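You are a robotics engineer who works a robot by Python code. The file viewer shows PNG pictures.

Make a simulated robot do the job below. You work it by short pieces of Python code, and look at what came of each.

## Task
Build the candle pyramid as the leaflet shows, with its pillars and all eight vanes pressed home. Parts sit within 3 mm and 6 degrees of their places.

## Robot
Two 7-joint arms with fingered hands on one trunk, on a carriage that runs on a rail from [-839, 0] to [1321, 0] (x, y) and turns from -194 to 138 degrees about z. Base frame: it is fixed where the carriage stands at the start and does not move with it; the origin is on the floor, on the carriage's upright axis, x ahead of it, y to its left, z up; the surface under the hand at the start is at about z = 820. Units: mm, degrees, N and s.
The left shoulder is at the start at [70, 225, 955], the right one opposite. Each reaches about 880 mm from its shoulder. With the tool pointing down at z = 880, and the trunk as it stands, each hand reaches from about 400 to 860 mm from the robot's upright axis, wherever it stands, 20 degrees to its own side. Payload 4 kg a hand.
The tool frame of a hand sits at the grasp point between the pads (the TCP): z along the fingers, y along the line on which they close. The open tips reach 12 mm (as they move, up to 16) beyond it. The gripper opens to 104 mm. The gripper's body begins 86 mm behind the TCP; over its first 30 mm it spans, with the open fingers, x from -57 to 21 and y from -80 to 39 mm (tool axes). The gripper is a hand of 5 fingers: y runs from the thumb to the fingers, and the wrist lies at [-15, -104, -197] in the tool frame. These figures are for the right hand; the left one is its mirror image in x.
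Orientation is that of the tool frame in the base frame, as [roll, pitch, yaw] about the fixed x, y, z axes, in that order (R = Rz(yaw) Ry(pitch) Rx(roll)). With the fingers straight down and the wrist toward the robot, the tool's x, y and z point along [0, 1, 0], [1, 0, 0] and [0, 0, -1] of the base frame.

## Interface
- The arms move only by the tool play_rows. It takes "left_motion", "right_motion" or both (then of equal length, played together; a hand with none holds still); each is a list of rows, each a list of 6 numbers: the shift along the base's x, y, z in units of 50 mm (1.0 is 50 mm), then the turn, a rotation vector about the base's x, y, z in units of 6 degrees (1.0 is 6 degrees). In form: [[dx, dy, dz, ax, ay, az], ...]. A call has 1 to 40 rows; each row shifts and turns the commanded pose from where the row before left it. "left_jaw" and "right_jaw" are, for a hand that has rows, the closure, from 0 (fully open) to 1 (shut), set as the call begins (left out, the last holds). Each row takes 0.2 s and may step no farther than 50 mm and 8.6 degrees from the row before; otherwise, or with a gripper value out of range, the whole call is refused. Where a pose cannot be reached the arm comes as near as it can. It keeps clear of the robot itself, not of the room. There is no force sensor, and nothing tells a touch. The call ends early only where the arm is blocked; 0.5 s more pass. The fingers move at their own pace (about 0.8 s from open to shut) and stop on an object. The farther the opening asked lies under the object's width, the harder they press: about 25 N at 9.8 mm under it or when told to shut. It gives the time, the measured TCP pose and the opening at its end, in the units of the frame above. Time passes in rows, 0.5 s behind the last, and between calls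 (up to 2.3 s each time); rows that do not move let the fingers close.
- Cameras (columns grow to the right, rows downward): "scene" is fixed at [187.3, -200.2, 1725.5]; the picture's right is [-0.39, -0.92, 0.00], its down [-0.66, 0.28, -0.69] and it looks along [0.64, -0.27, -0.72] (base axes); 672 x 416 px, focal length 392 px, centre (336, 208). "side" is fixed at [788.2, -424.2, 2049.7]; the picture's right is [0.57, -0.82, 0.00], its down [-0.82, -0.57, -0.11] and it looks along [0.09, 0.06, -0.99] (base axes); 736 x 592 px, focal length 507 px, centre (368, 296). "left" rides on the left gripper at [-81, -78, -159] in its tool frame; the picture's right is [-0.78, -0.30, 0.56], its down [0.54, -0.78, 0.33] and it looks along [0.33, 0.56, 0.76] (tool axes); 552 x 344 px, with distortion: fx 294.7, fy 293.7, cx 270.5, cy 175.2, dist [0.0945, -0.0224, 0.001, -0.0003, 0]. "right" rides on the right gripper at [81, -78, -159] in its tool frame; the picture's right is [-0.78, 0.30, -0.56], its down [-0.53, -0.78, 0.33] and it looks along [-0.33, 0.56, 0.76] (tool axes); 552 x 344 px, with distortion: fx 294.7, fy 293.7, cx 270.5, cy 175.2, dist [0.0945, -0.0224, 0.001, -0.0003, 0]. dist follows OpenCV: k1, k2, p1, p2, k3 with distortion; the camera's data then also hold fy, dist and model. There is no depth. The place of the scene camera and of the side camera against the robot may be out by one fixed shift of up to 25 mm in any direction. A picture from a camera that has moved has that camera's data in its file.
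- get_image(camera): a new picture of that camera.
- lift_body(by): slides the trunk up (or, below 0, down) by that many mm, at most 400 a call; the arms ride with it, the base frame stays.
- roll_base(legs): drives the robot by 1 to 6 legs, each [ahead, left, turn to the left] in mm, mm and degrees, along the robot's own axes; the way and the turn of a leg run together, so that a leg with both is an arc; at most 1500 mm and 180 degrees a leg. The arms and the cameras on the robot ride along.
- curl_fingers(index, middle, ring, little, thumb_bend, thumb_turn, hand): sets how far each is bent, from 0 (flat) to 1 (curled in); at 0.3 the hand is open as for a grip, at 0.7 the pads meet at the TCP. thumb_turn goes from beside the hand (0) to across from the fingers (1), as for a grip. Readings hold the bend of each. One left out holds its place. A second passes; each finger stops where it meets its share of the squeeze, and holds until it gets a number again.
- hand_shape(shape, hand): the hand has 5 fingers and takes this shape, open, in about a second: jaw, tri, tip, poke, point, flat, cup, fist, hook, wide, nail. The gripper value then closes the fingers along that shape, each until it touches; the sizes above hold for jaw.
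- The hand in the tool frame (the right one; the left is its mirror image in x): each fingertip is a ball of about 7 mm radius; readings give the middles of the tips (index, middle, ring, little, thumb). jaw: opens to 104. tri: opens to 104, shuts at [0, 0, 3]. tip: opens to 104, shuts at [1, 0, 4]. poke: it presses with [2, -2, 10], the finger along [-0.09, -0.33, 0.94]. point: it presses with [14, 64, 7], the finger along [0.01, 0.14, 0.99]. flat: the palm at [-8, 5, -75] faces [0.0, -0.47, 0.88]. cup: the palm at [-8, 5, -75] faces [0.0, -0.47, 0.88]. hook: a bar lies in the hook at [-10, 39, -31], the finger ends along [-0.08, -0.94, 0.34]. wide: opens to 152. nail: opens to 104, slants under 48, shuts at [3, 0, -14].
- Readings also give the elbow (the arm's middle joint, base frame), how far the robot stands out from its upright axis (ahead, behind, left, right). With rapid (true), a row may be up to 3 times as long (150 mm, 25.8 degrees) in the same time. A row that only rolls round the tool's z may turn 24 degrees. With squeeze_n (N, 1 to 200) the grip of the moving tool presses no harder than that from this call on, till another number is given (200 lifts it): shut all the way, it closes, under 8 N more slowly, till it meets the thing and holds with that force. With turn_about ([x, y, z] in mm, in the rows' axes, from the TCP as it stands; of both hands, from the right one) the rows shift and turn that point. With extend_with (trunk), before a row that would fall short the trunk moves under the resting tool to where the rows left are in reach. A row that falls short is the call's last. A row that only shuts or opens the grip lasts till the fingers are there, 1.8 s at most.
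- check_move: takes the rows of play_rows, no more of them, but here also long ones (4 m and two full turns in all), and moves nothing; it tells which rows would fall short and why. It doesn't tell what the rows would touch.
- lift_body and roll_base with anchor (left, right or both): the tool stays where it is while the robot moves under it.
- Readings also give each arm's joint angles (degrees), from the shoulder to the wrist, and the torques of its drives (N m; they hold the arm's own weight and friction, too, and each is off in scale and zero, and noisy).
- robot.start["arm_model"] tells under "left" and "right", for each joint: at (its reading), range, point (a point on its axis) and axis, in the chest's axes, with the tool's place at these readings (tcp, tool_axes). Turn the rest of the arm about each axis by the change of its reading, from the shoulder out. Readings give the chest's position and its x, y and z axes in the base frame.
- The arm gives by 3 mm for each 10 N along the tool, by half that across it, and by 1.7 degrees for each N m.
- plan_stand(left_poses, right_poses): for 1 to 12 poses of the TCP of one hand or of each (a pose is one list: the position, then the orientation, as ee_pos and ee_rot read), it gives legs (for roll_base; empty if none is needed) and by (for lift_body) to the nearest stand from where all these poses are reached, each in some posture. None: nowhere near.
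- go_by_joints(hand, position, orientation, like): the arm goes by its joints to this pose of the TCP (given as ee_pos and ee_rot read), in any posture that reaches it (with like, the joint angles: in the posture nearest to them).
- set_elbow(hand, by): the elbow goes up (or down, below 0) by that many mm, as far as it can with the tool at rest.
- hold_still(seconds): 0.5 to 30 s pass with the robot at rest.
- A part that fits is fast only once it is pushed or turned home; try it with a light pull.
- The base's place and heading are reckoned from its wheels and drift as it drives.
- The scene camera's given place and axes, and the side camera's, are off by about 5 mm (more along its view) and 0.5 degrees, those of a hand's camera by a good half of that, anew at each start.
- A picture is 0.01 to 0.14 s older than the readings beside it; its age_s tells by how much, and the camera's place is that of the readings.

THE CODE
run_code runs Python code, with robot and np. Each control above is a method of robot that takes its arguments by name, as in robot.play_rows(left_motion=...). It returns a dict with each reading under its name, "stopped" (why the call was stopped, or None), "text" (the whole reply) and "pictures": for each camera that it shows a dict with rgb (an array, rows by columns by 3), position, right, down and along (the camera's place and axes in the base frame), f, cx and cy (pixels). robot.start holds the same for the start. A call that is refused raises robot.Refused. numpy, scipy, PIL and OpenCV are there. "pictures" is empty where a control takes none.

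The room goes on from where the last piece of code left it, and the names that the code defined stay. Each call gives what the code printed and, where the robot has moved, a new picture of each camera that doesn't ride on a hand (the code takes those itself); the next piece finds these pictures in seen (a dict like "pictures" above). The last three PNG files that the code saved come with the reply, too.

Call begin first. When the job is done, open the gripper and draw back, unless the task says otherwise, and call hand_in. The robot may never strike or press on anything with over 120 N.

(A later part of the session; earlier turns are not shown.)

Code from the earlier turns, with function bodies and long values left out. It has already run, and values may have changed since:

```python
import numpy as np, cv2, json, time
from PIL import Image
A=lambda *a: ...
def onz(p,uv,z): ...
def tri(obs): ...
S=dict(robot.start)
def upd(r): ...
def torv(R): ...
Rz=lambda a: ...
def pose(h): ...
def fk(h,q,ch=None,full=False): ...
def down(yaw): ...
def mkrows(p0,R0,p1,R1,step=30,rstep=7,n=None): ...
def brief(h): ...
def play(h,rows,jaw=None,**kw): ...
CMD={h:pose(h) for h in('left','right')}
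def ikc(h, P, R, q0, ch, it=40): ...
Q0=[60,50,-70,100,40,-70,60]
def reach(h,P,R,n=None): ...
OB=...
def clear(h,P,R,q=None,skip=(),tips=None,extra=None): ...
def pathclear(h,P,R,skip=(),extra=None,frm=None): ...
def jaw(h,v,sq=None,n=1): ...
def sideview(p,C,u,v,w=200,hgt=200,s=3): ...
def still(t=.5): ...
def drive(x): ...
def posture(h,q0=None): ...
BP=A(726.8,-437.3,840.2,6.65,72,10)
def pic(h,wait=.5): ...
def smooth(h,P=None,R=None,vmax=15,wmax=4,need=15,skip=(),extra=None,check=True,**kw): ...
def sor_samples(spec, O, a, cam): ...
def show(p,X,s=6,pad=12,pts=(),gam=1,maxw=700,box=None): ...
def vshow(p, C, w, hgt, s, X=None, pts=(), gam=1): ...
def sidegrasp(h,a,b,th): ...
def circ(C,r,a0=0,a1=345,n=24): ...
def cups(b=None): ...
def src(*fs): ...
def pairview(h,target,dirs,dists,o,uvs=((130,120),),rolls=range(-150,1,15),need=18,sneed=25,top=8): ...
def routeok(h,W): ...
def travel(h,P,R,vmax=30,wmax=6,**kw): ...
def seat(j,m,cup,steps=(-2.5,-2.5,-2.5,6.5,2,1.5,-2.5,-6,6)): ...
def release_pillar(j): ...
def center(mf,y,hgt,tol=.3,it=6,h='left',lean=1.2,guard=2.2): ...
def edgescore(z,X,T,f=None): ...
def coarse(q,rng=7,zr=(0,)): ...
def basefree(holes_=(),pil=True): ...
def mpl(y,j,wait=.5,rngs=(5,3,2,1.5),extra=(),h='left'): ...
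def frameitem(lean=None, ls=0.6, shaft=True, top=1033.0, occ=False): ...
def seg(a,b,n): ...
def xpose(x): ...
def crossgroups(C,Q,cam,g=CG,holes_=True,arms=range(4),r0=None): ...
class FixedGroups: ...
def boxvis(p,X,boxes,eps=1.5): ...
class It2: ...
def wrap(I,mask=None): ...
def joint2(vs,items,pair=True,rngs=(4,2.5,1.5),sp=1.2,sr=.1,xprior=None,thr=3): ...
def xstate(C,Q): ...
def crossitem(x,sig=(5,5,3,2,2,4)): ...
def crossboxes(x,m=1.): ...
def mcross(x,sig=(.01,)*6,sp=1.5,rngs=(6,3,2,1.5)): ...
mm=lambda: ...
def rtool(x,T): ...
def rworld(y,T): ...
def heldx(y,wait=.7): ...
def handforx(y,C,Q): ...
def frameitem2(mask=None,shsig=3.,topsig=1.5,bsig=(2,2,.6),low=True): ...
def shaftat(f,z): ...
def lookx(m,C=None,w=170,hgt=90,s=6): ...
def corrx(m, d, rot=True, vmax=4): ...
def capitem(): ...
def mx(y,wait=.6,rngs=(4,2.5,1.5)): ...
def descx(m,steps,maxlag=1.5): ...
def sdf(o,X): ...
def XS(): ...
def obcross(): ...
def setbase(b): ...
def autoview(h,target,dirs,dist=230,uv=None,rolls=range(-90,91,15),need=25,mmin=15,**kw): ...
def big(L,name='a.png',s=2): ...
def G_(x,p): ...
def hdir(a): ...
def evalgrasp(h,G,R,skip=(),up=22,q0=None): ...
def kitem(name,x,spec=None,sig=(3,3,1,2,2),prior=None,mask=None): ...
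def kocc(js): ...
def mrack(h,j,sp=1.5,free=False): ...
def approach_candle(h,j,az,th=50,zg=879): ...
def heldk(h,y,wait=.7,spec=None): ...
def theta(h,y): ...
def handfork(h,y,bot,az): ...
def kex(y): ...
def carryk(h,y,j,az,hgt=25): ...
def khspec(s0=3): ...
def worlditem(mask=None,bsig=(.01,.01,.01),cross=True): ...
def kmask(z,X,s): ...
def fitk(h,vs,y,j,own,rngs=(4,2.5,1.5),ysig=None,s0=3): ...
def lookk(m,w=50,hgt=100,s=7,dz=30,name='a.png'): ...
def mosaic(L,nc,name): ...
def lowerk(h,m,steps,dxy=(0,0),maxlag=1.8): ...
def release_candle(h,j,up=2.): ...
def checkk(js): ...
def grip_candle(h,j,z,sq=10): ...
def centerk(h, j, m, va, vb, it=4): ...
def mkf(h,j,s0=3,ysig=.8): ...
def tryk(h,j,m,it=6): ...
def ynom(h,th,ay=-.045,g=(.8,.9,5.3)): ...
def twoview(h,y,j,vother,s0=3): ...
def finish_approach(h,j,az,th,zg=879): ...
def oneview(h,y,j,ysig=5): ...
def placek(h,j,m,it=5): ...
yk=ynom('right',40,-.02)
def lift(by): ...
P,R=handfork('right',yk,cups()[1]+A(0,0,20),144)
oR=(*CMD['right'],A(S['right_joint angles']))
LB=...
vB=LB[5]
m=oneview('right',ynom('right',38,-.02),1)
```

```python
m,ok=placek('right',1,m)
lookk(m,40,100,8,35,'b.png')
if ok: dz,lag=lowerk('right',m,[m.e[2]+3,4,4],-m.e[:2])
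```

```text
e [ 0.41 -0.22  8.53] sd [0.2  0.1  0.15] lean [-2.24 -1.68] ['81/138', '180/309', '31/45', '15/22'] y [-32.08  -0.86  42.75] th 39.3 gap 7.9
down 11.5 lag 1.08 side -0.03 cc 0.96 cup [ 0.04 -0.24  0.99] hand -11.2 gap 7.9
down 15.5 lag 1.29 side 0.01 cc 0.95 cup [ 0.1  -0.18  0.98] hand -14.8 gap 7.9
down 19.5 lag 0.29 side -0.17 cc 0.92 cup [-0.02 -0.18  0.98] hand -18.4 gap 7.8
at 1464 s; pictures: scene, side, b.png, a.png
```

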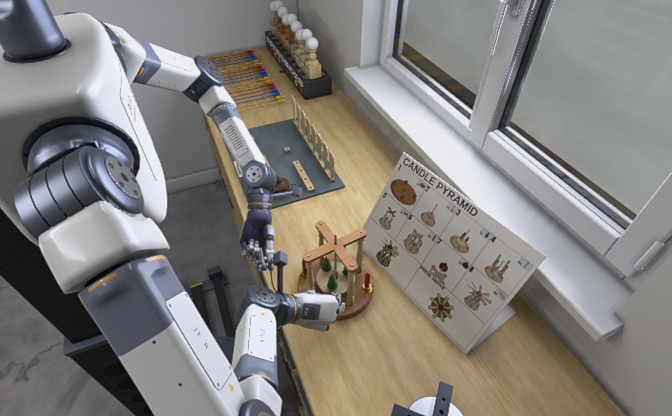

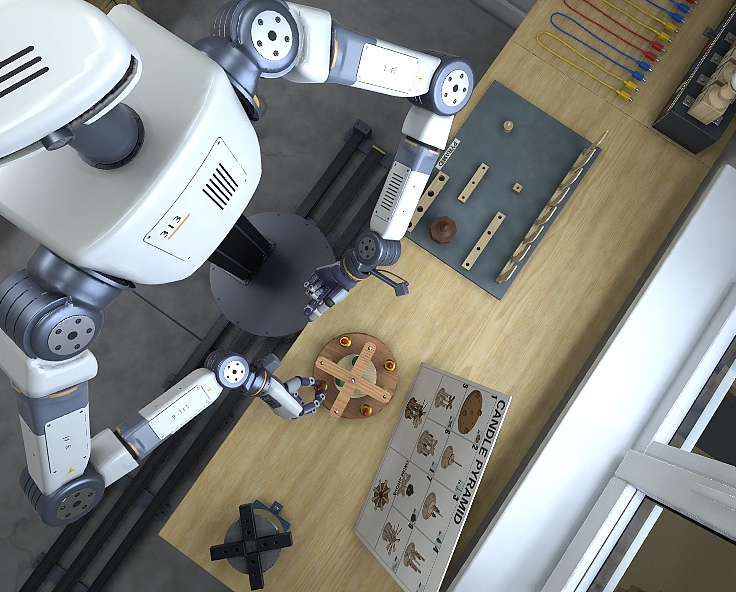

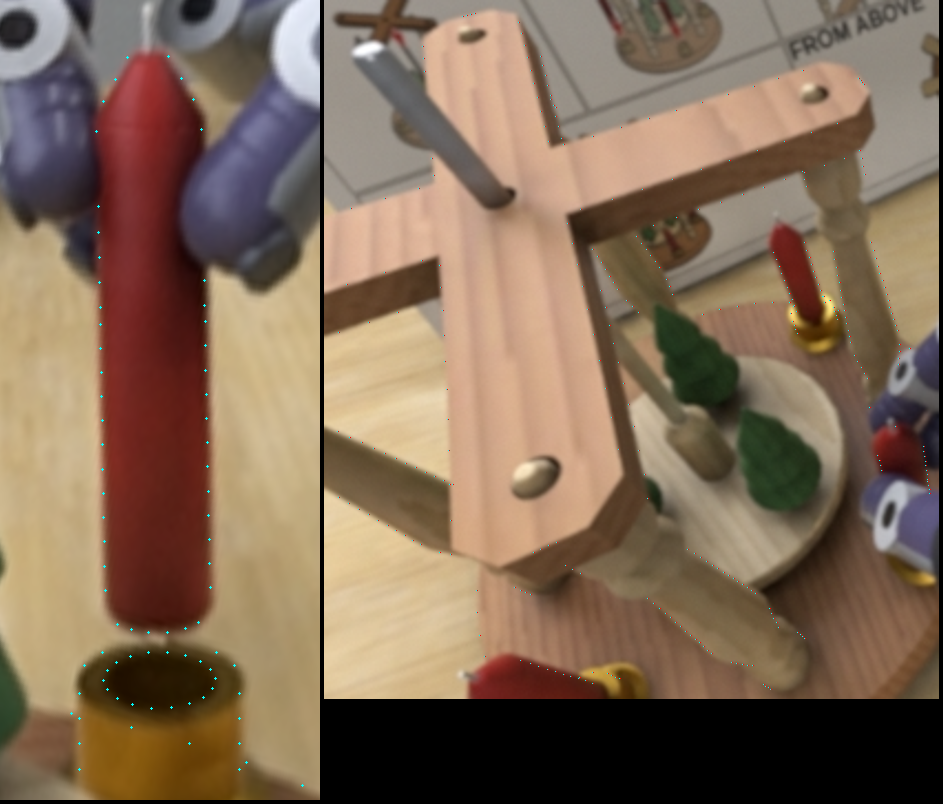

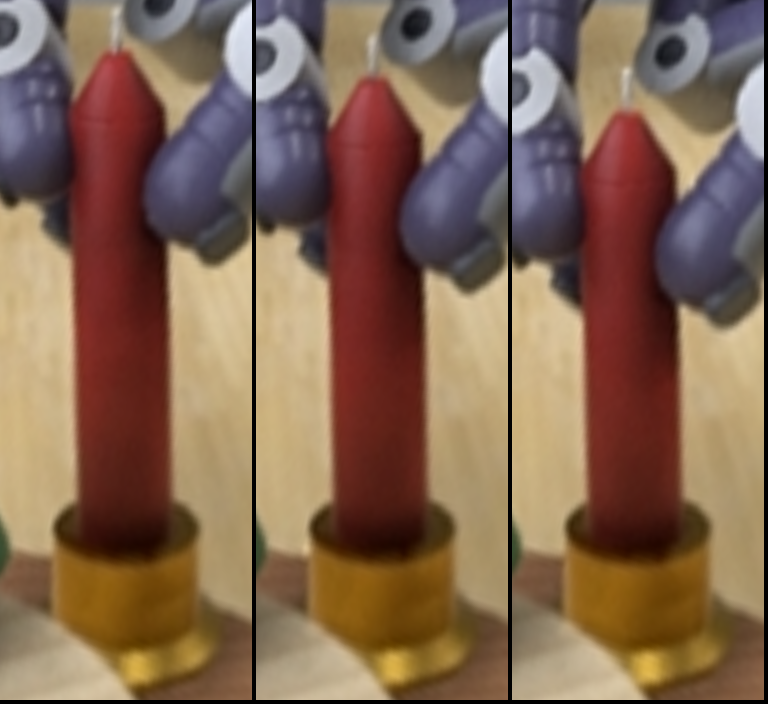

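```python
p0,R0=CMD['right'];play('right',mkrows(p0,R0,p0+A(0,.4,-4.8),R0,n=5));still(.5);print(CMD['right'][0],S['right_ee_pos'])
print(pathclear('right',CMD['right'][0]-R0[:,2]*55,R0),reach('right',CMD['right'][0]-R0[:,2]*57,R0)[0])
release_candle('right',1,1.3);checkk([1])
```

```text
[ 655.6  -386.53  892.97] [656.2, -387.2, 894.8]
((np.float64(34.4), 'cup1'), np.float64(125.0)) True
candle 1 bottom [  0.01  -0.21 -14.83] lean % [ 0.31 -0.2 ] sd [0.14 0.11 0.21 0.29 0.21]
{'r0w': '163/323', 'l1w': '77/134', 'r0k1': '40/46', 'l1k1': '46/46'}
at 1472 s; pictures: scene, side, a.png
```

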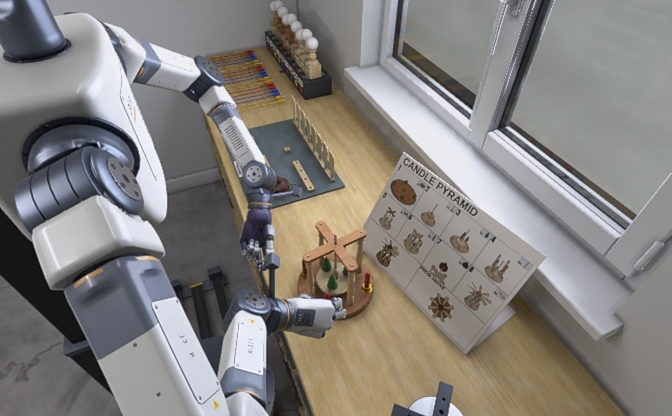

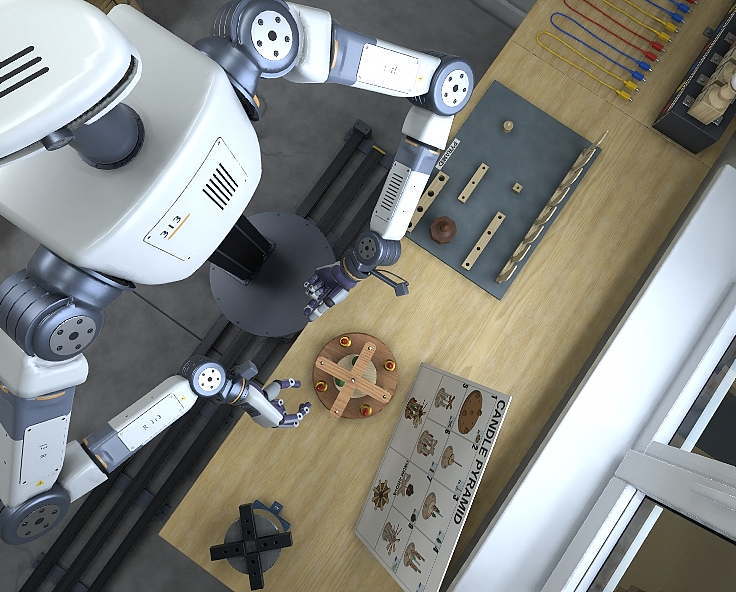

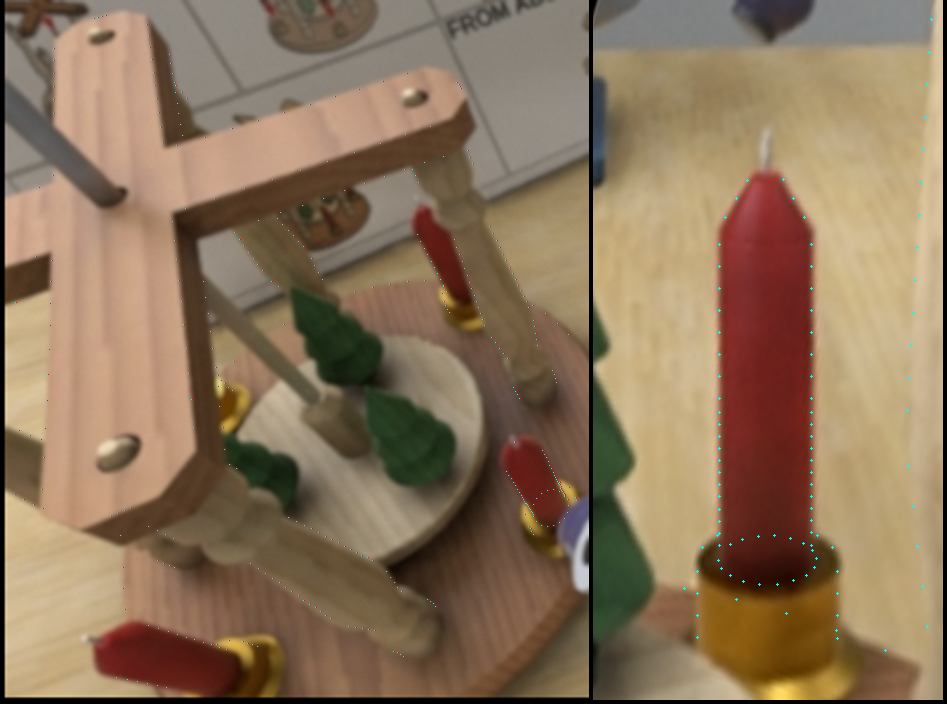

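```python
HB=A(1127.7,-414.3,862)
travel('left',vB[4]+A(110,10,80),vB[5],need=35)
travel('left',A(1100,-420,1080),down(-100),need=50)
VH=[autoview('left',HB,[(a,e) for a in(60,80,100) for e in(55,)],dist=190,need=20),
    autoview('left',HB,[(a,e) for a in(10,25,40) for e in(14,20)],dist=190,need=20)]
big(VH)
```

```text
left pos [ 890.9 -276.3 1015.2] rot [-94.1 -21.4  84.8] gap 10.9 q [ 50.  60. -98. 118. 110. -40. 122.] (np.float64(148.9), 'table')
left pos [1099.3 -418.5 1079.3] rot [-179.8   -0.2   -9.7] gap 10.9 q [  76.   80. -102.  135.   35.  -52.   64.] (np.float64(167.2), 'knob')
left pos [1223.9 -410.   870.7] rot [174.5  -3.7  -7.3] gap 10.9 q [  44.   74. -102.  101.  -25.  -27.  107.] (np.float64(30.3), 'mat')
view (80, 55, 0) 43
left pos [1176.  -473.3  922.4] rot [142.7 -42.3 -62.5] gap 10.9 q [  45.   65. -106.   72. -143.  -56.  159.] (np.float64(42.3), 'knob')
view (40, 20, 45) 17
at 1490 s; pictures: scene, side, a.png
```

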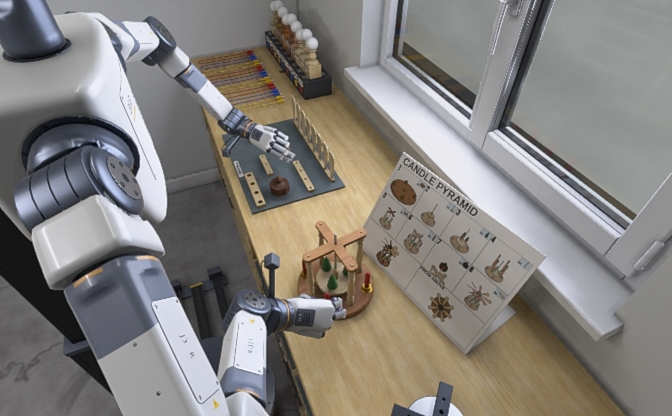

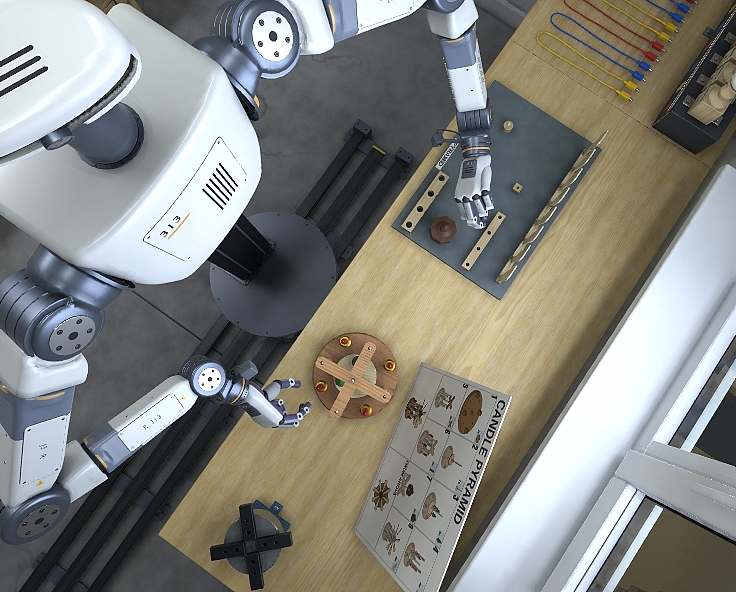

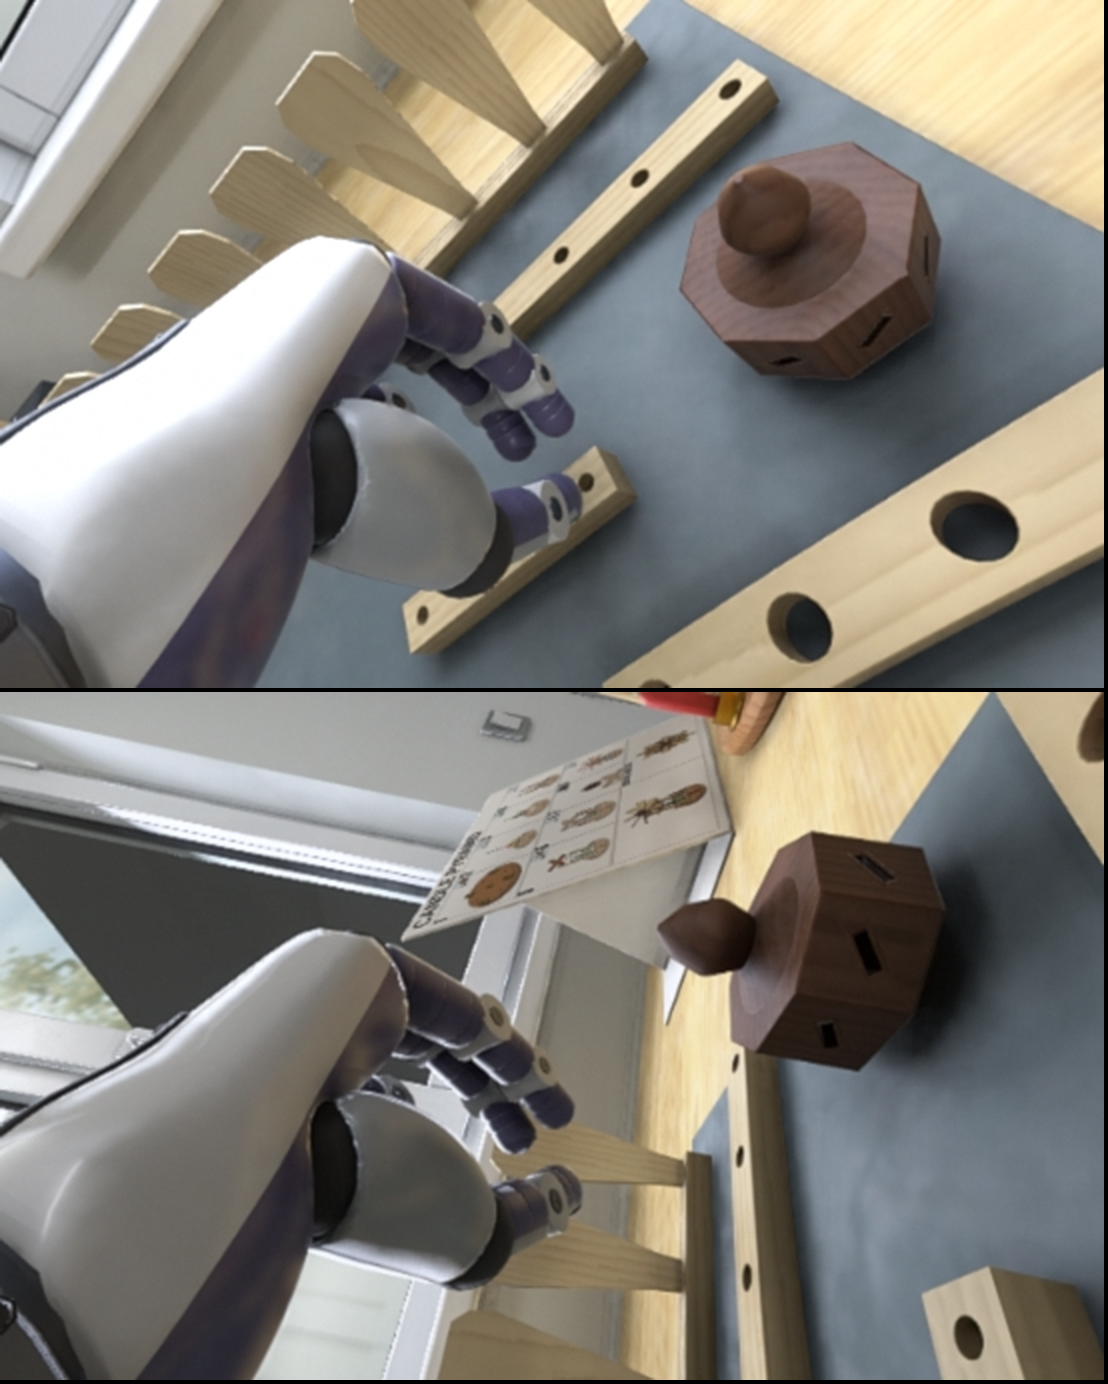

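```python
HG=dict(a=31.,h=28.,zs=-14.,ws=11.5,ts=3.3,ph=35.)
def slotpoly(g=HG,k=0):
    # corners of slot k in the hub frame (origin top middle); seen from outside it rises to the right
    K=Rz(45*k);ph=np.radians(g['ph']);u=A(0,np.cos(ph),np.sin(ph));v=A(0,-np.sin(ph),np.cos(ph));c=A(g['a'],0,g['zs'])
    return A([K@(c+u*a*g['ws']/2+v*b*g['ts']/2) for a,b in((-1,-1),(1,-1),(1,1),(-1,1))])
def hubgroups(cam,g=HG,slots=range(8),knob=True):
    a,h=g['a'],g['h'];s=a*np.tan(np.pi/8);G=[];vis=[(Rz(45*k).T@cam)[0]-a for k in range(8)];D=np.linalg.norm(cam)
    for k in range(8):
        K=Rz(45*k);L=[]
        if cam[2]>8 or vis[k]>.08*D: L.append(seg((a,-s+2,0),(a,s-2,0),6))
        if vis[k]>.1*D or cam[2]<-h-8: L.append(seg((a,-s+2,-h),(a,s-2,-h),6))
        if max(vis[k],vis[(k+1)%8])>.1*D: L.append(seg((a,s,-2.5),(a,s,-h+2.5),6))
        G+=[(X@K.T,T@K.T) for X,T in L]
        if k in slots and vis[k]>.3*D:
            p=slotpoly(g,k)
            for i,n in((0,5),(1,1),(2,5),(3,1)):
                A_,B_=p[i],p[(i+1)%4];d=B_-A_
                if n>1: G.append(seg(A_+d*.15,B_-d*.15,n))
                else: G.append(seg(A_+d*.4,A_+d*.6,2))
    return G
keysH=['a','h','zs','ws','ts','ph']
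class HubFree(It2):
    def prep(s,x,z,k): C,Q=xpose(x);s.cache[k]=Q.T@(z['position']-C);s.cache[k,'n']=None
    def groups(s,x,z,k):
        g=dict(zip(keysH,x[6:]));C,Q=xpose(x);cam=s.cache[k]
        return [(X@Q.T+C,T@Q.T) for X,T in hubgroups(cam+(cam/np.linalg.norm(cam))*(g['a']-HG['a'])*0,g)]
pA=[(853,143),(920,181),(909,277),(816,340),(724,338),(680,288),(698,217)]
for zt in(868,872,876): 
    X=A([onz(VH[0],(u/2,v/2),zt) for u,v in pA]);print(zt,X[:,:2].round(1).tolist())
print(tri([(VH[0],(909/2,277/2)),(VH[1],(815/2,(832-692)/2))]),tri([(VH[0],(816/2,340/2)),(VH[1],(817/2,(890-692)/2))]),tri([(VH[0],(724/2,338/2)),(VH[1],(793/2,(995-692)/2))]))
```

```text
868 [[1097.0, -426.3], [1096.4, -403.1], [1114.8, -384.1], [1139.0, -385.3], [1155.9, -403.0], [1156.5, -427.5], [1138.2, -445.0]]
872 [[1098.3, -423.0], [1097.7, -400.5], [1115.6, -381.9], [1139.2, -383.2], [1155.6, -400.3], [1156.1, -424.2], [1138.3, -441.2]]
876 [[1099.6, -419.7], [1099.0, -397.8], [1116.4, -379.8], [1139.3, -381.0], [1155.3, -397.7], [1155.8, -420.9], [1138.5, -437.4]]
(array([1115.1 , -384.27,  868.83]), [array([-1.4, -0.6]), array([ 0.9, -1.1])]) (array([1139.32, -384.32,  870.83]), [array([-1. , -0.4]), array([ 0.8, -0.9])]) (array([1156.11, -402.6 ,  869.57]), [array([-1.1, -0.4]), array([ 1.1, -0.9])])
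at 1490 s; pictures: none, as the robot has not moved
```

```python
def hubgroups(cam,g=None,slots=range(8),gv=None):
    g=HG if g is None else g;a,h=g['a'],g['h'];s=a*np.tan(np.pi/8);G=[];vis=[(Rz(45*k).T@cam)[0]-30 for k in range(8)];D=np.linalg.norm(cam)
    for k in range(8):
        K=Rz(45*k);L=[]
        if cam[2]>8 or vis[k]>.08*D: L.append(seg((a,-s+2,0),(a,s-2,0),6))
        if vis[k]>.1*D or cam[2]<-36: L.append(seg((a,-s+2,-h),(a,s-2,-h),6))
        if max(vis[k],vis[(k+1)%8])>.1*D: L.append(seg((a,s,-2.5),(a,s,-h+2.5),6))
        G+=[(X@K.T,T@K.T) for X,T in L]
        if k in slots and vis[k]>.3*D:
            p=slotpoly(g,k)
            for i,n in((0,5),(1,1),(2,5),(3,1)):
                A_,B_=p[i],p[(i+1)%4];d=B_-A_
                G.append(seg(A_+d*.15,B_-d*.15,n) if n>1 else seg(A_+d*.35,A_+d*.65,2))
    return G
HG.update(a=29.7)
x0=np.r_[1127,-413.6,869.7,0,0,0,[HG[k] for k in keysH]]
I=HubFree('h',x0,prior=lambda x:(x-x0)/np.r_[3,3,2,.5,.5,4,2,3,2,2,1,5],gate=.3)
zs,o=joint2(VH,[I],pair=False,rngs=(6,4,2.5,1.5,1.2),sp=.7,thr=2);print(o['h'],o['sd'],o['inl'],o['D'])
C,Q=xpose(o['h']);g=dict(zip(keysH,o['h'][6:]))
fc=C+Q@Rz(45)@A(g['a'],0,-14);face=sideview(zs[1],fc,Q@Rz(45)@A(0,1,0),(0,0,1),30,34,20)
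mosaic([show(zs[0],o['X'][0]['h'],pad=25,gam=.7,maxw=620),show(zs[1],o['X'][1]['h'],pad=25,gam=.7,maxw=620),(255*(face/255.)**.6).astype(np.uint8)],3,'a.png')
mosaic([vshow(zs[1],C+A(0,0,0),80,90,9,[C+A(0,0,s) for s in range(0,36,5)],gam=.7)],1,'b.png')
```

```text
[1127.01 -414.03  870.38    0.22   -0.18    0.46   29.68   27.81  -14.09   10.23    2.97   33.45] {'h': array([0.67, 0.83, 0.75, 0.11, 0.11, 0.12, 0.18, 0.19, 0.11, 0.14, 0.08, 0.88])} {'l0h': '93/118', 'l1h': '101/132'} [[-0.22 -0.59 -0.3  -0.03  0.    0.01]
 [ 0.23  0.61  0.22  0.04 -0.01 -0.  ]]
at 1490 s; pictures: a.png, b.png
```

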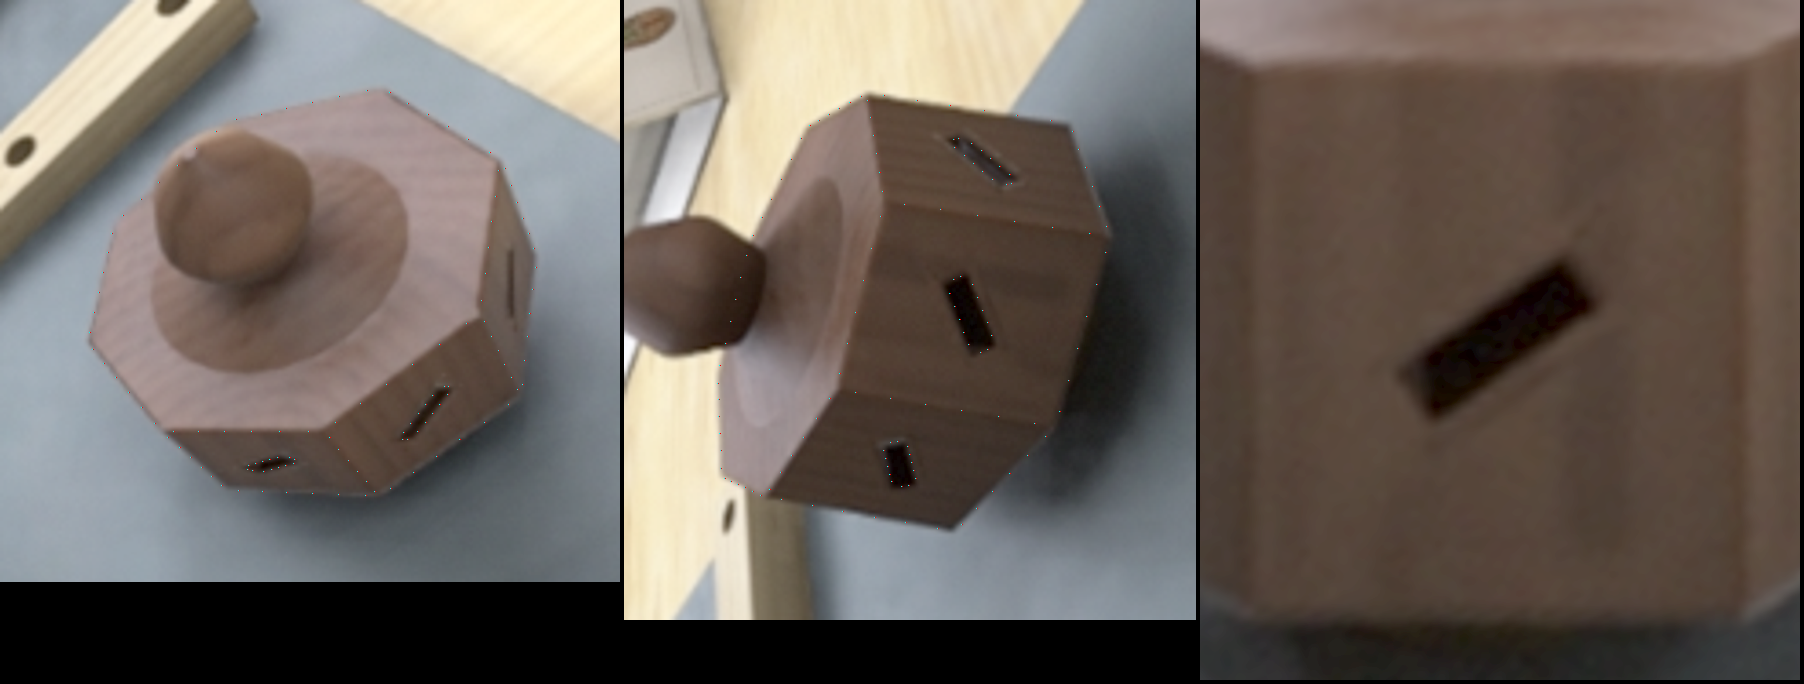

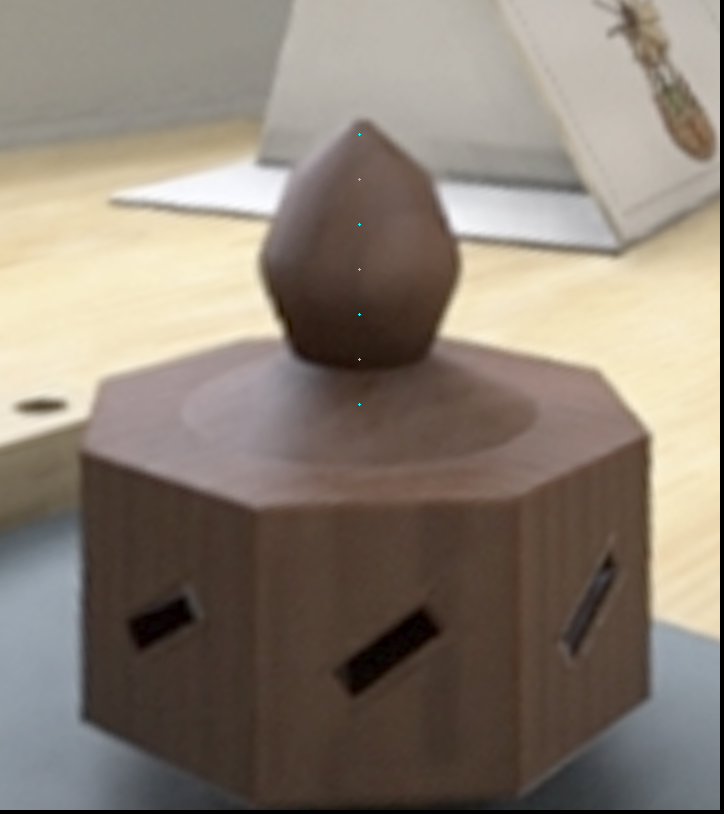

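```python
HXS=o['h'][:6].copy();HXS[3:5]=0;HG.update(a=29.8,h=27.9,zs=-14.,ws=10.4,ts=3.05,ph=35.)
smooth('left',CMD['left'][0]+A(30,30,90),vmax=20,need=20)
travel('left',A(1300,-440,1050),down(-90),need=40);print(brief('left'))
VV=[autoview('left',A(1400,-593,890),[(a,e) for a in(80,90,100) for e in(20,28)],dist=220,need=20)]
big(VV,s=3)
```

```text
plan 15 clear 117 [[1225.0, -408.0, 1021.0], [1300.0, -440.0, 1050.0]] [  5.  96. -38. 110.  55. -25.  42.]
left pos [1299.6 -439.3 1050.7] rot [179.9  -0.1   0.1] gap 10.9 q [  0.  97. -34. 111.  53. -24.  45.] (np.float64(161.2), 'v3')
left pos [1299.6 -439.3 1050.7] rot [179.9  -0.1   0.1] gap 10.9 q [  0.  97. -34. 111.  53. -24.  45.]
left pos [1483.8 -527.3  903.4] rot [148.   -1.   14.7] gap 10.9 q [  4.  45.  -1.  49. -26.  15.  70.] (np.float64(35.6), 'v7')
view (100, 28, 0) 47
at 1502 s; pictures: scene, side, a.png
```

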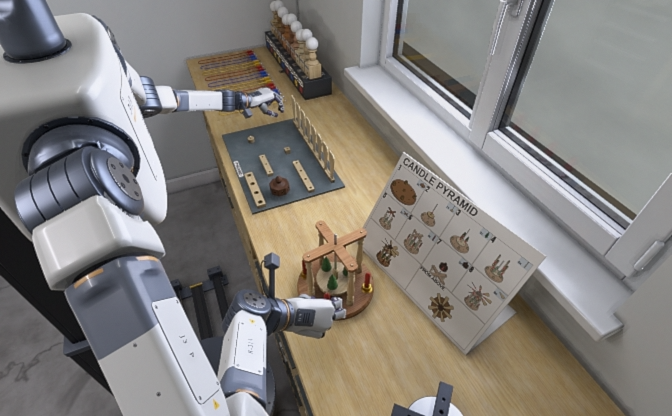

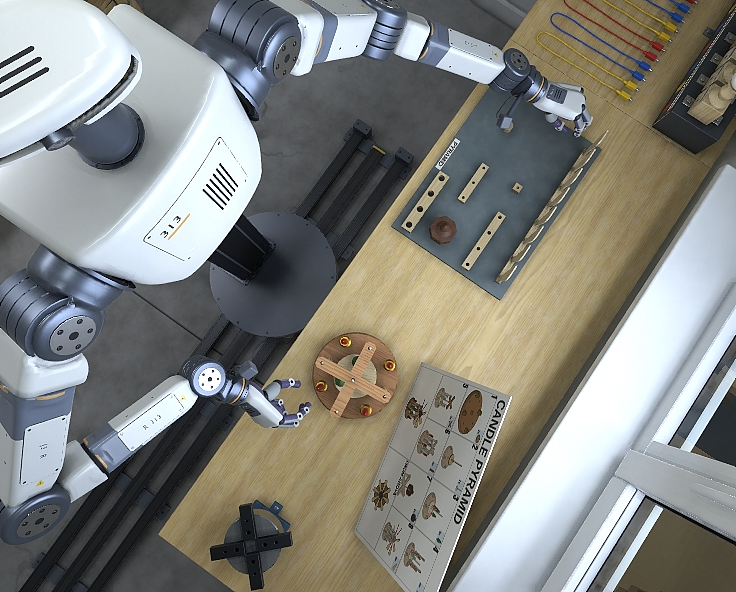

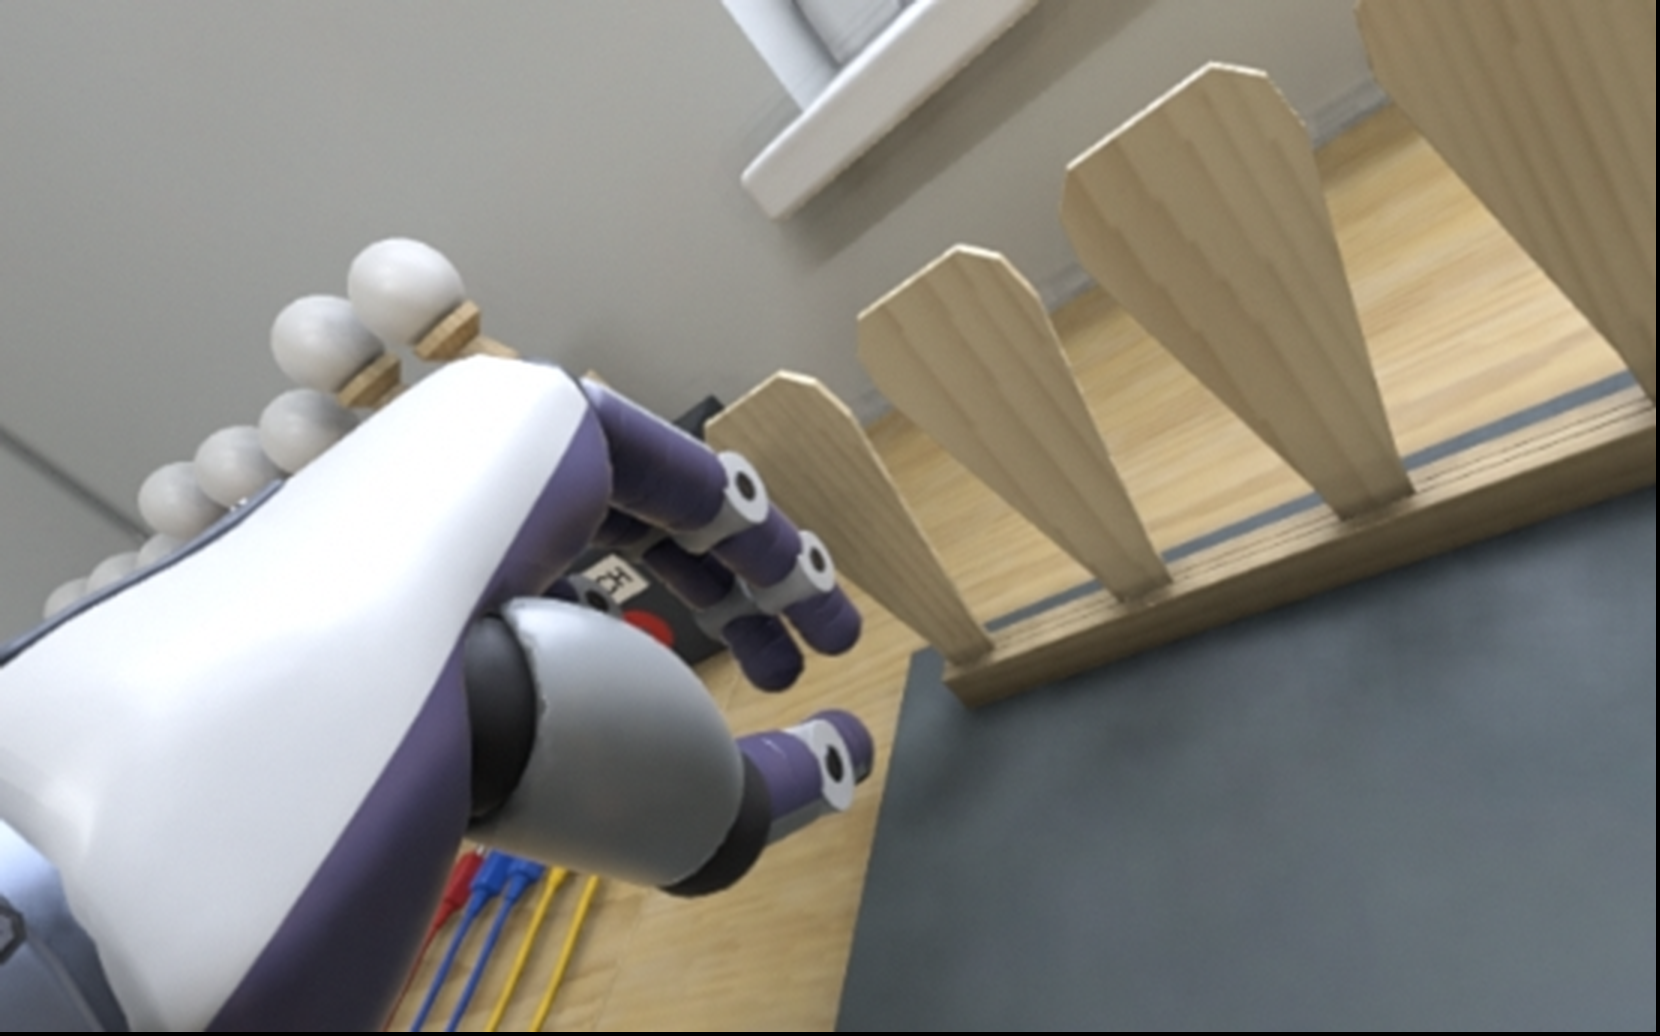

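```python
smooth('left',CMD['left'][0]+A(-40,60,100),vmax=20,need=20)
travel('left',A(1200,-480,1150),down(-90),need=40);posture('left')
HGR=A(0,0,3.7-7)   # hub top middle in the tool frame
for yaw in(-90,-135):
    R=down(yaw)
    for C in(HXS[:3],A(BP[0],BP[1],1045)):
        P=C-R@HGR;q,mg=ikc('left',P,R,Q0,None);print(yaw,P.round(),q.round(),round(mg),clear('left',P,R,q,('hub','knob')))
oL=(A(BP[0],BP[1],1060),down(-135),q)
OB['sweep']=('c',BP[0],BP[1],60,1120)
L=pairview('right',A(BP[0],BP[1],1035),[(a,e) for a in(150,170,190) for e in(-12,-5)],(220,),oL,rolls=range(-195,20,15),top=12,uvs=((130,130),))
OB.pop('sweep')
```

```text
left pos [1198.6 -479.8 1151.6] rot [179.8   0.1   0. ] gap 10.9 q [-44.  98.  31. 122.  58. -48.  51.] (np.float64(214.0), 'v2')
left pos [1201.2 -479.1 1151.6] rot [-179.9   -0.2   -0.1] gap 10.9 q [ 46.  85. -54. 122.  58. -56.  44.] None elbow [1384.5, -103.7, 1381.5]
-90 [1127. -414.  867.] [ 17.  62. -66. 106.   2. -42.  77.] 38 (np.float64(26.6), 'mat')
-90 [ 725. -441. 1042.] [  76.    2. -107.  103.   36.  -88.  109.] 25 (np.float64(1.4), 'shaft')
-135 [1127. -414.  867.] [ 19.  64. -63.  96.  74. -21. -26.] 48 (np.float64(26.6), 'mat')
-135 [ 725. -441. 1042.] [ 62.  17. -90. 107.  34. -65.  51.] 37 (np.float64(1.4), 'shaft')
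89 (150, -12, 220, (130, 130)) m12 roll-30 [ 628. -491. 1061.] [  58.   55. -120.   84. -123.  -79.  160.] (np.float64(22.1), 'sweep') 36
168 (170, -12, 220, (130, 130)) m30 roll-135 [ 669. -370. 1101.] [-13.  34.  -7.  97. 134. -82. 124.] (np.float64(18.2), 'sweep') 61
169 (170, -5, 220, (130, 130)) m29 roll-150 [ 683. -353. 1090.] [-14.  45. -16. 103. 135. -69. 106.] (np.float64(26.1), 'sweep') 67
173 (190, -12, 220, (130, 130)) m20 roll-165 [ 651. -361. 1062.] [  8.  43. -34.  77. 139. -95.  84.] (np.float64(32.7), 'sweep') 82
174 (190, -5, 220, (130, 130)) m24 roll-165 [ 655. -360. 1068.] [ 11.  50. -40.  84. 140. -87.  84.] (np.float64(32.2), 'sweep') 81
175 (190, -12, 220, (130, 130)) m18 roll-150 [ 649. -375. 1083.] [  9.  43. -31.  79. 141. -97. 103.] (np.float64(27.7), 'sweep') 69
175 (190, -5, 220, (130, 130)) m23 roll-150 [ 655. -373. 1090.] [ 11.  50. -37.  86. 141. -89. 103.] (np.float64(26.1), 'sweep') 66
177 (190, -12, 220, (130, 130)) m15 roll-135 [ 648. -394. 1101.] [  10.   42.  -28.   79.  143. -100.  122.] (np.float64(18.2), 'sweep') 51
at 1512 s; pictures: scene, side
```

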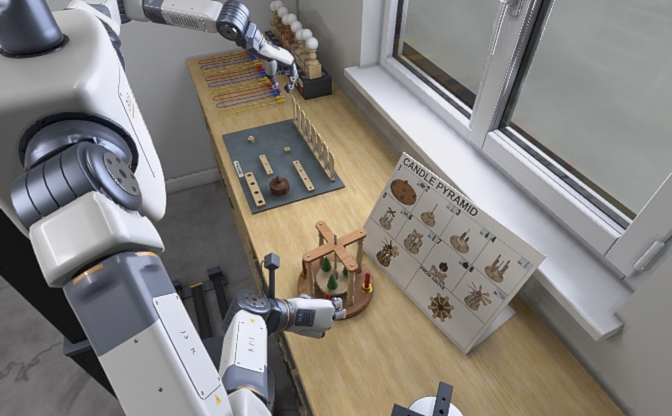

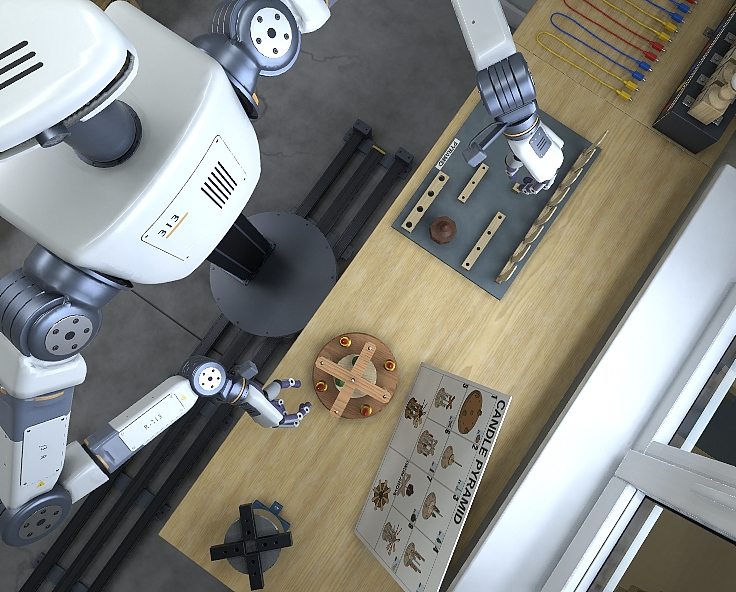

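```python
smooth('right',CMD['right'][0]+A(-40,0,40),vmax=15,need=25)
travel('right',A(530,-470,1180),down(-80),need=40);posture('right')
OB['sweep']=('c',BP[0],BP[1],60,1120)
L=pairview('right',A(BP[0],BP[1],1035),[(a,e) for a in(135,150,170) for e in(-12,-6)],(220,),oL,rolls=range(-195,50,15),top=12,uvs=((130,130),))
OB.pop('sweep')
```

```text
right pos [ 530.7 -470.5 1180.4] rot [-179.7    0.    10.1] gap 33.7 q [ 65.  80. -69. 130.  59. -63.  46.] (np.float64(195.3), 'xa')
right pos [ 530.6 -469.9 1180.2] rot [-179.7   -0.1   10.1] gap 33.7 q [ 65.  80. -69. 130.  59. -63.  46.] None elbow [265.8, -150.2, 1378.2]
80 (170, -6, 220, (130, 130)) m29 roll-150 [ 682. -353. 1089.] [-14.  44. -16. 102. 135. -70. 106.] (np.float64(26.3), 'sweep') 67
80 (170, -12, 220, (130, 130)) m30 roll-150 [ 676. -353. 1083.] [-15.  36. -11.  97. 134. -79. 105.] (np.float64(27.7), 'sweep') 70
80 (170, -12, 220, (130, 130)) m31 roll-165 [ 683. -341. 1062.] [-15.  37. -15.  94. 133. -76.  86.] (np.float64(19.8), 'xb') 78
80 (170, -6, 220, (130, 130)) m30 roll-165 [ 686. -341. 1067.] [-15.  43. -18. 100. 134. -68.  88.] (np.float64(22.9), 'xb') 76
94 (150, -12, 220, (130, 130)) m37 roll-165 [ 720. -332. 1062.] [-29.  25.  -9. 106. 127. -58.  82.] (np.float64(19.4), 'xb') 71
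95 (150, -6, 220, (130, 130)) m33 roll-165 [ 723. -334. 1067.] [-30.  30. -10. 111. 124. -50.  88.] (np.float64(21.9), 'xb') 69
99 (135, -12, 220, (130, 130)) m32 roll-180 [ 757. -334. 1037.] [-34.  13. -11. 105. 126. -43.  57.] (np.float64(23.1), 'xb') 78
100 (135, -6, 220, (130, 130)) m31 roll-180 [ 757. -334. 1042.] [-35.  21. -16. 111. 124. -32.  62.] (np.float64(21.0), 'xb') 77
101 (135, -12, 220, (130, 130)) m31 roll-165 [ 748. -335. 1062.] [-35.  16. -11. 110. 126. -44.  74.] (np.float64(28.8), 'xb') 67
101 (135, -6, 220, (130, 130)) m28 roll-165 [ 751. -337. 1067.] [-36.  22. -15. 116. 122. -33.  81.] (np.float64(29.5), 'xb') 66
116 (150, -6, 220, (130, 130)) m61 roll0 [ 632. -501. 1017.] [ 11.  49. -48.  79.  13.  54.  36.] (np.float64(26.6), 'xa') 58
116 (150, -6, 220, (130, 130)) m61 roll15 [ 638. -497.  992.] [ 13.  47. -51.  75.  16.  54.  47.] (np.float64(20.6), 'P2') 73
at 1518 s; pictures: scene, side
```

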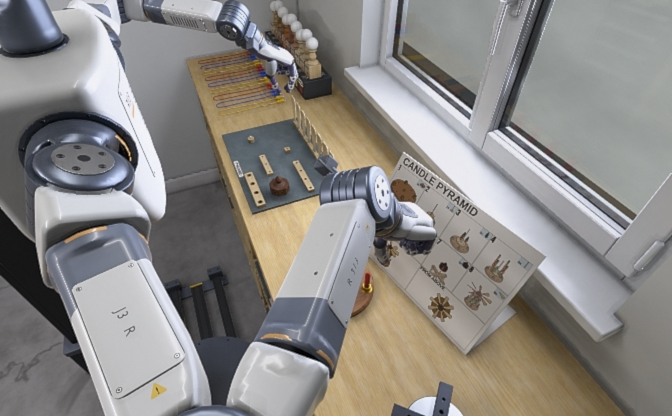

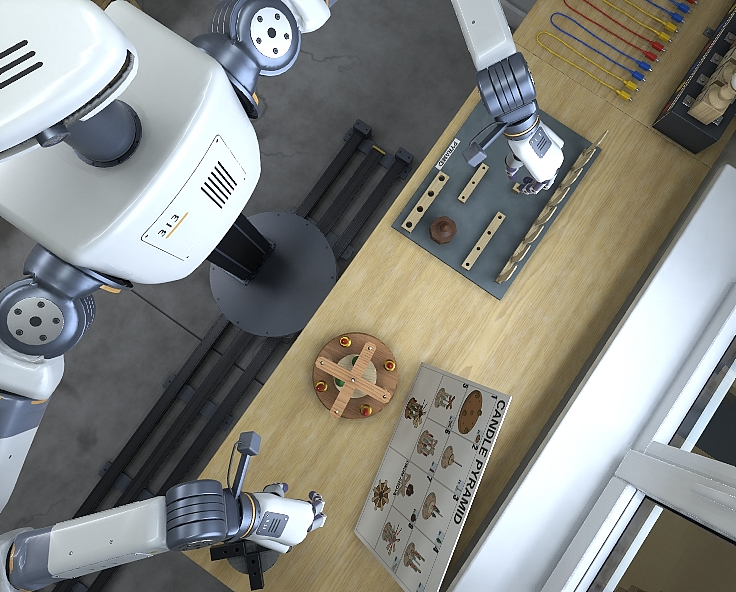

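```python
c=[l for l in L if l[1][:3]==(150,-6,220) and l[3]==0][0];jaw('right',.9,sq=7);travel('right',c[4],c[5],need=25)
KNOB=[('s',6.5,14.5,7.7,10.7,4),('s',17.5,24,10.6,8,4)]
def hubitem(x,sig=(5,5,3,2,2,4),prior=None,mask=None,slots=range(8),knob=True,under=False):
    x=A(x)
    def loc(v,z):
        C,Q=xpose(v);cam=Q.T@(z['position']-C);G=hubgroups(cam,slots=slots)
        if cam[2]>40: G.append(circ((0,0,0),19.9,0,340,18))
        if knob: G+=[sor_samples([e],np.zeros(3),A(0,0,1.),cam) for e in KNOB]
        return G
    def mk(z,X,s):
        C,Q=xpose(s['h']);k=C+Q@A(0,0,17);D=z['position']-X;L=np.linalg.norm(D,axis=1);D/=L[:,None];t=((k-X)*D).sum(1);d=np.linalg.norm(k-X-t[:,None]*D,axis=1)
        v=~((d<12.5)&(t>14));return v&mask(z,X,s) if mask else v
    return It2('h',x,local=loc,pose=xpose,prior=prior or(lambda v:(v-x)/A(sig)),mask=mk,gate=.3)
def hubboxes(x,m=1.):
    C,Q=xpose(x);c=C+Q@A(0,0,-14);return [(c,Q@Rz(45*k),A(29.8+m,12.4+m*.4,14+m)) for k in range(4)]+[(C+Q@A(0,0,15),Q,A(10+m,10+m,15.))]
def mhub(x,sig=(.01,)*6,sp=1.5,h='left'):
    I=hubitem(x,sig);I.occ=[]
    (z,),o=joint2([pic(h)],[I],pair=False,sp=sp,sr=.15,rngs=(6,3,2,1.5),thr=2);z['o']=o;z['n']=1;print(o['inl'],o['D'][0]);return z
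Rg=down(-90);Pg=HXS[:3]-Rg@HGR
jaw('left',.26,sq=7);print(A(S['left_fingertips']))
travel('left',Pg+A(0,0,55),Rg,need=18)
z=mhub(HXS);Image.fromarray(show(z,z['o']['X'][0]['h'],pad=50,gam=.8,maxw=900)).save('a.png')
```

```text
right pos [ 632.6 -501.4 1017.2] rot [113.2  -4.9  54.4] gap 10.7 q [ -3.  24.  -3.  80. -40.  60.  70.] (np.float64(26.8), 'xa')
[[ -8.3  44.8   3.5]
 [  8.6  45.8   3.6]
 [ 24.7  -6.5 -55.1]
 [ 36.5  -7.6 -61.6]
 [  0.8 -47.4   3.5]]
left pos [1127.  -414.1  922.8] rot [-179.9   -0.2   -0.1] gap 75.9 q [ 22.  68. -68. 116.   8. -47.  75.] (np.float64(30.1), 'knob')
{'l0h': '108/134'} [ 0.44 -0.13  0.14 -0.08 -0.05  0.04]
at 1529 s; pictures: scene, side, a.png
```

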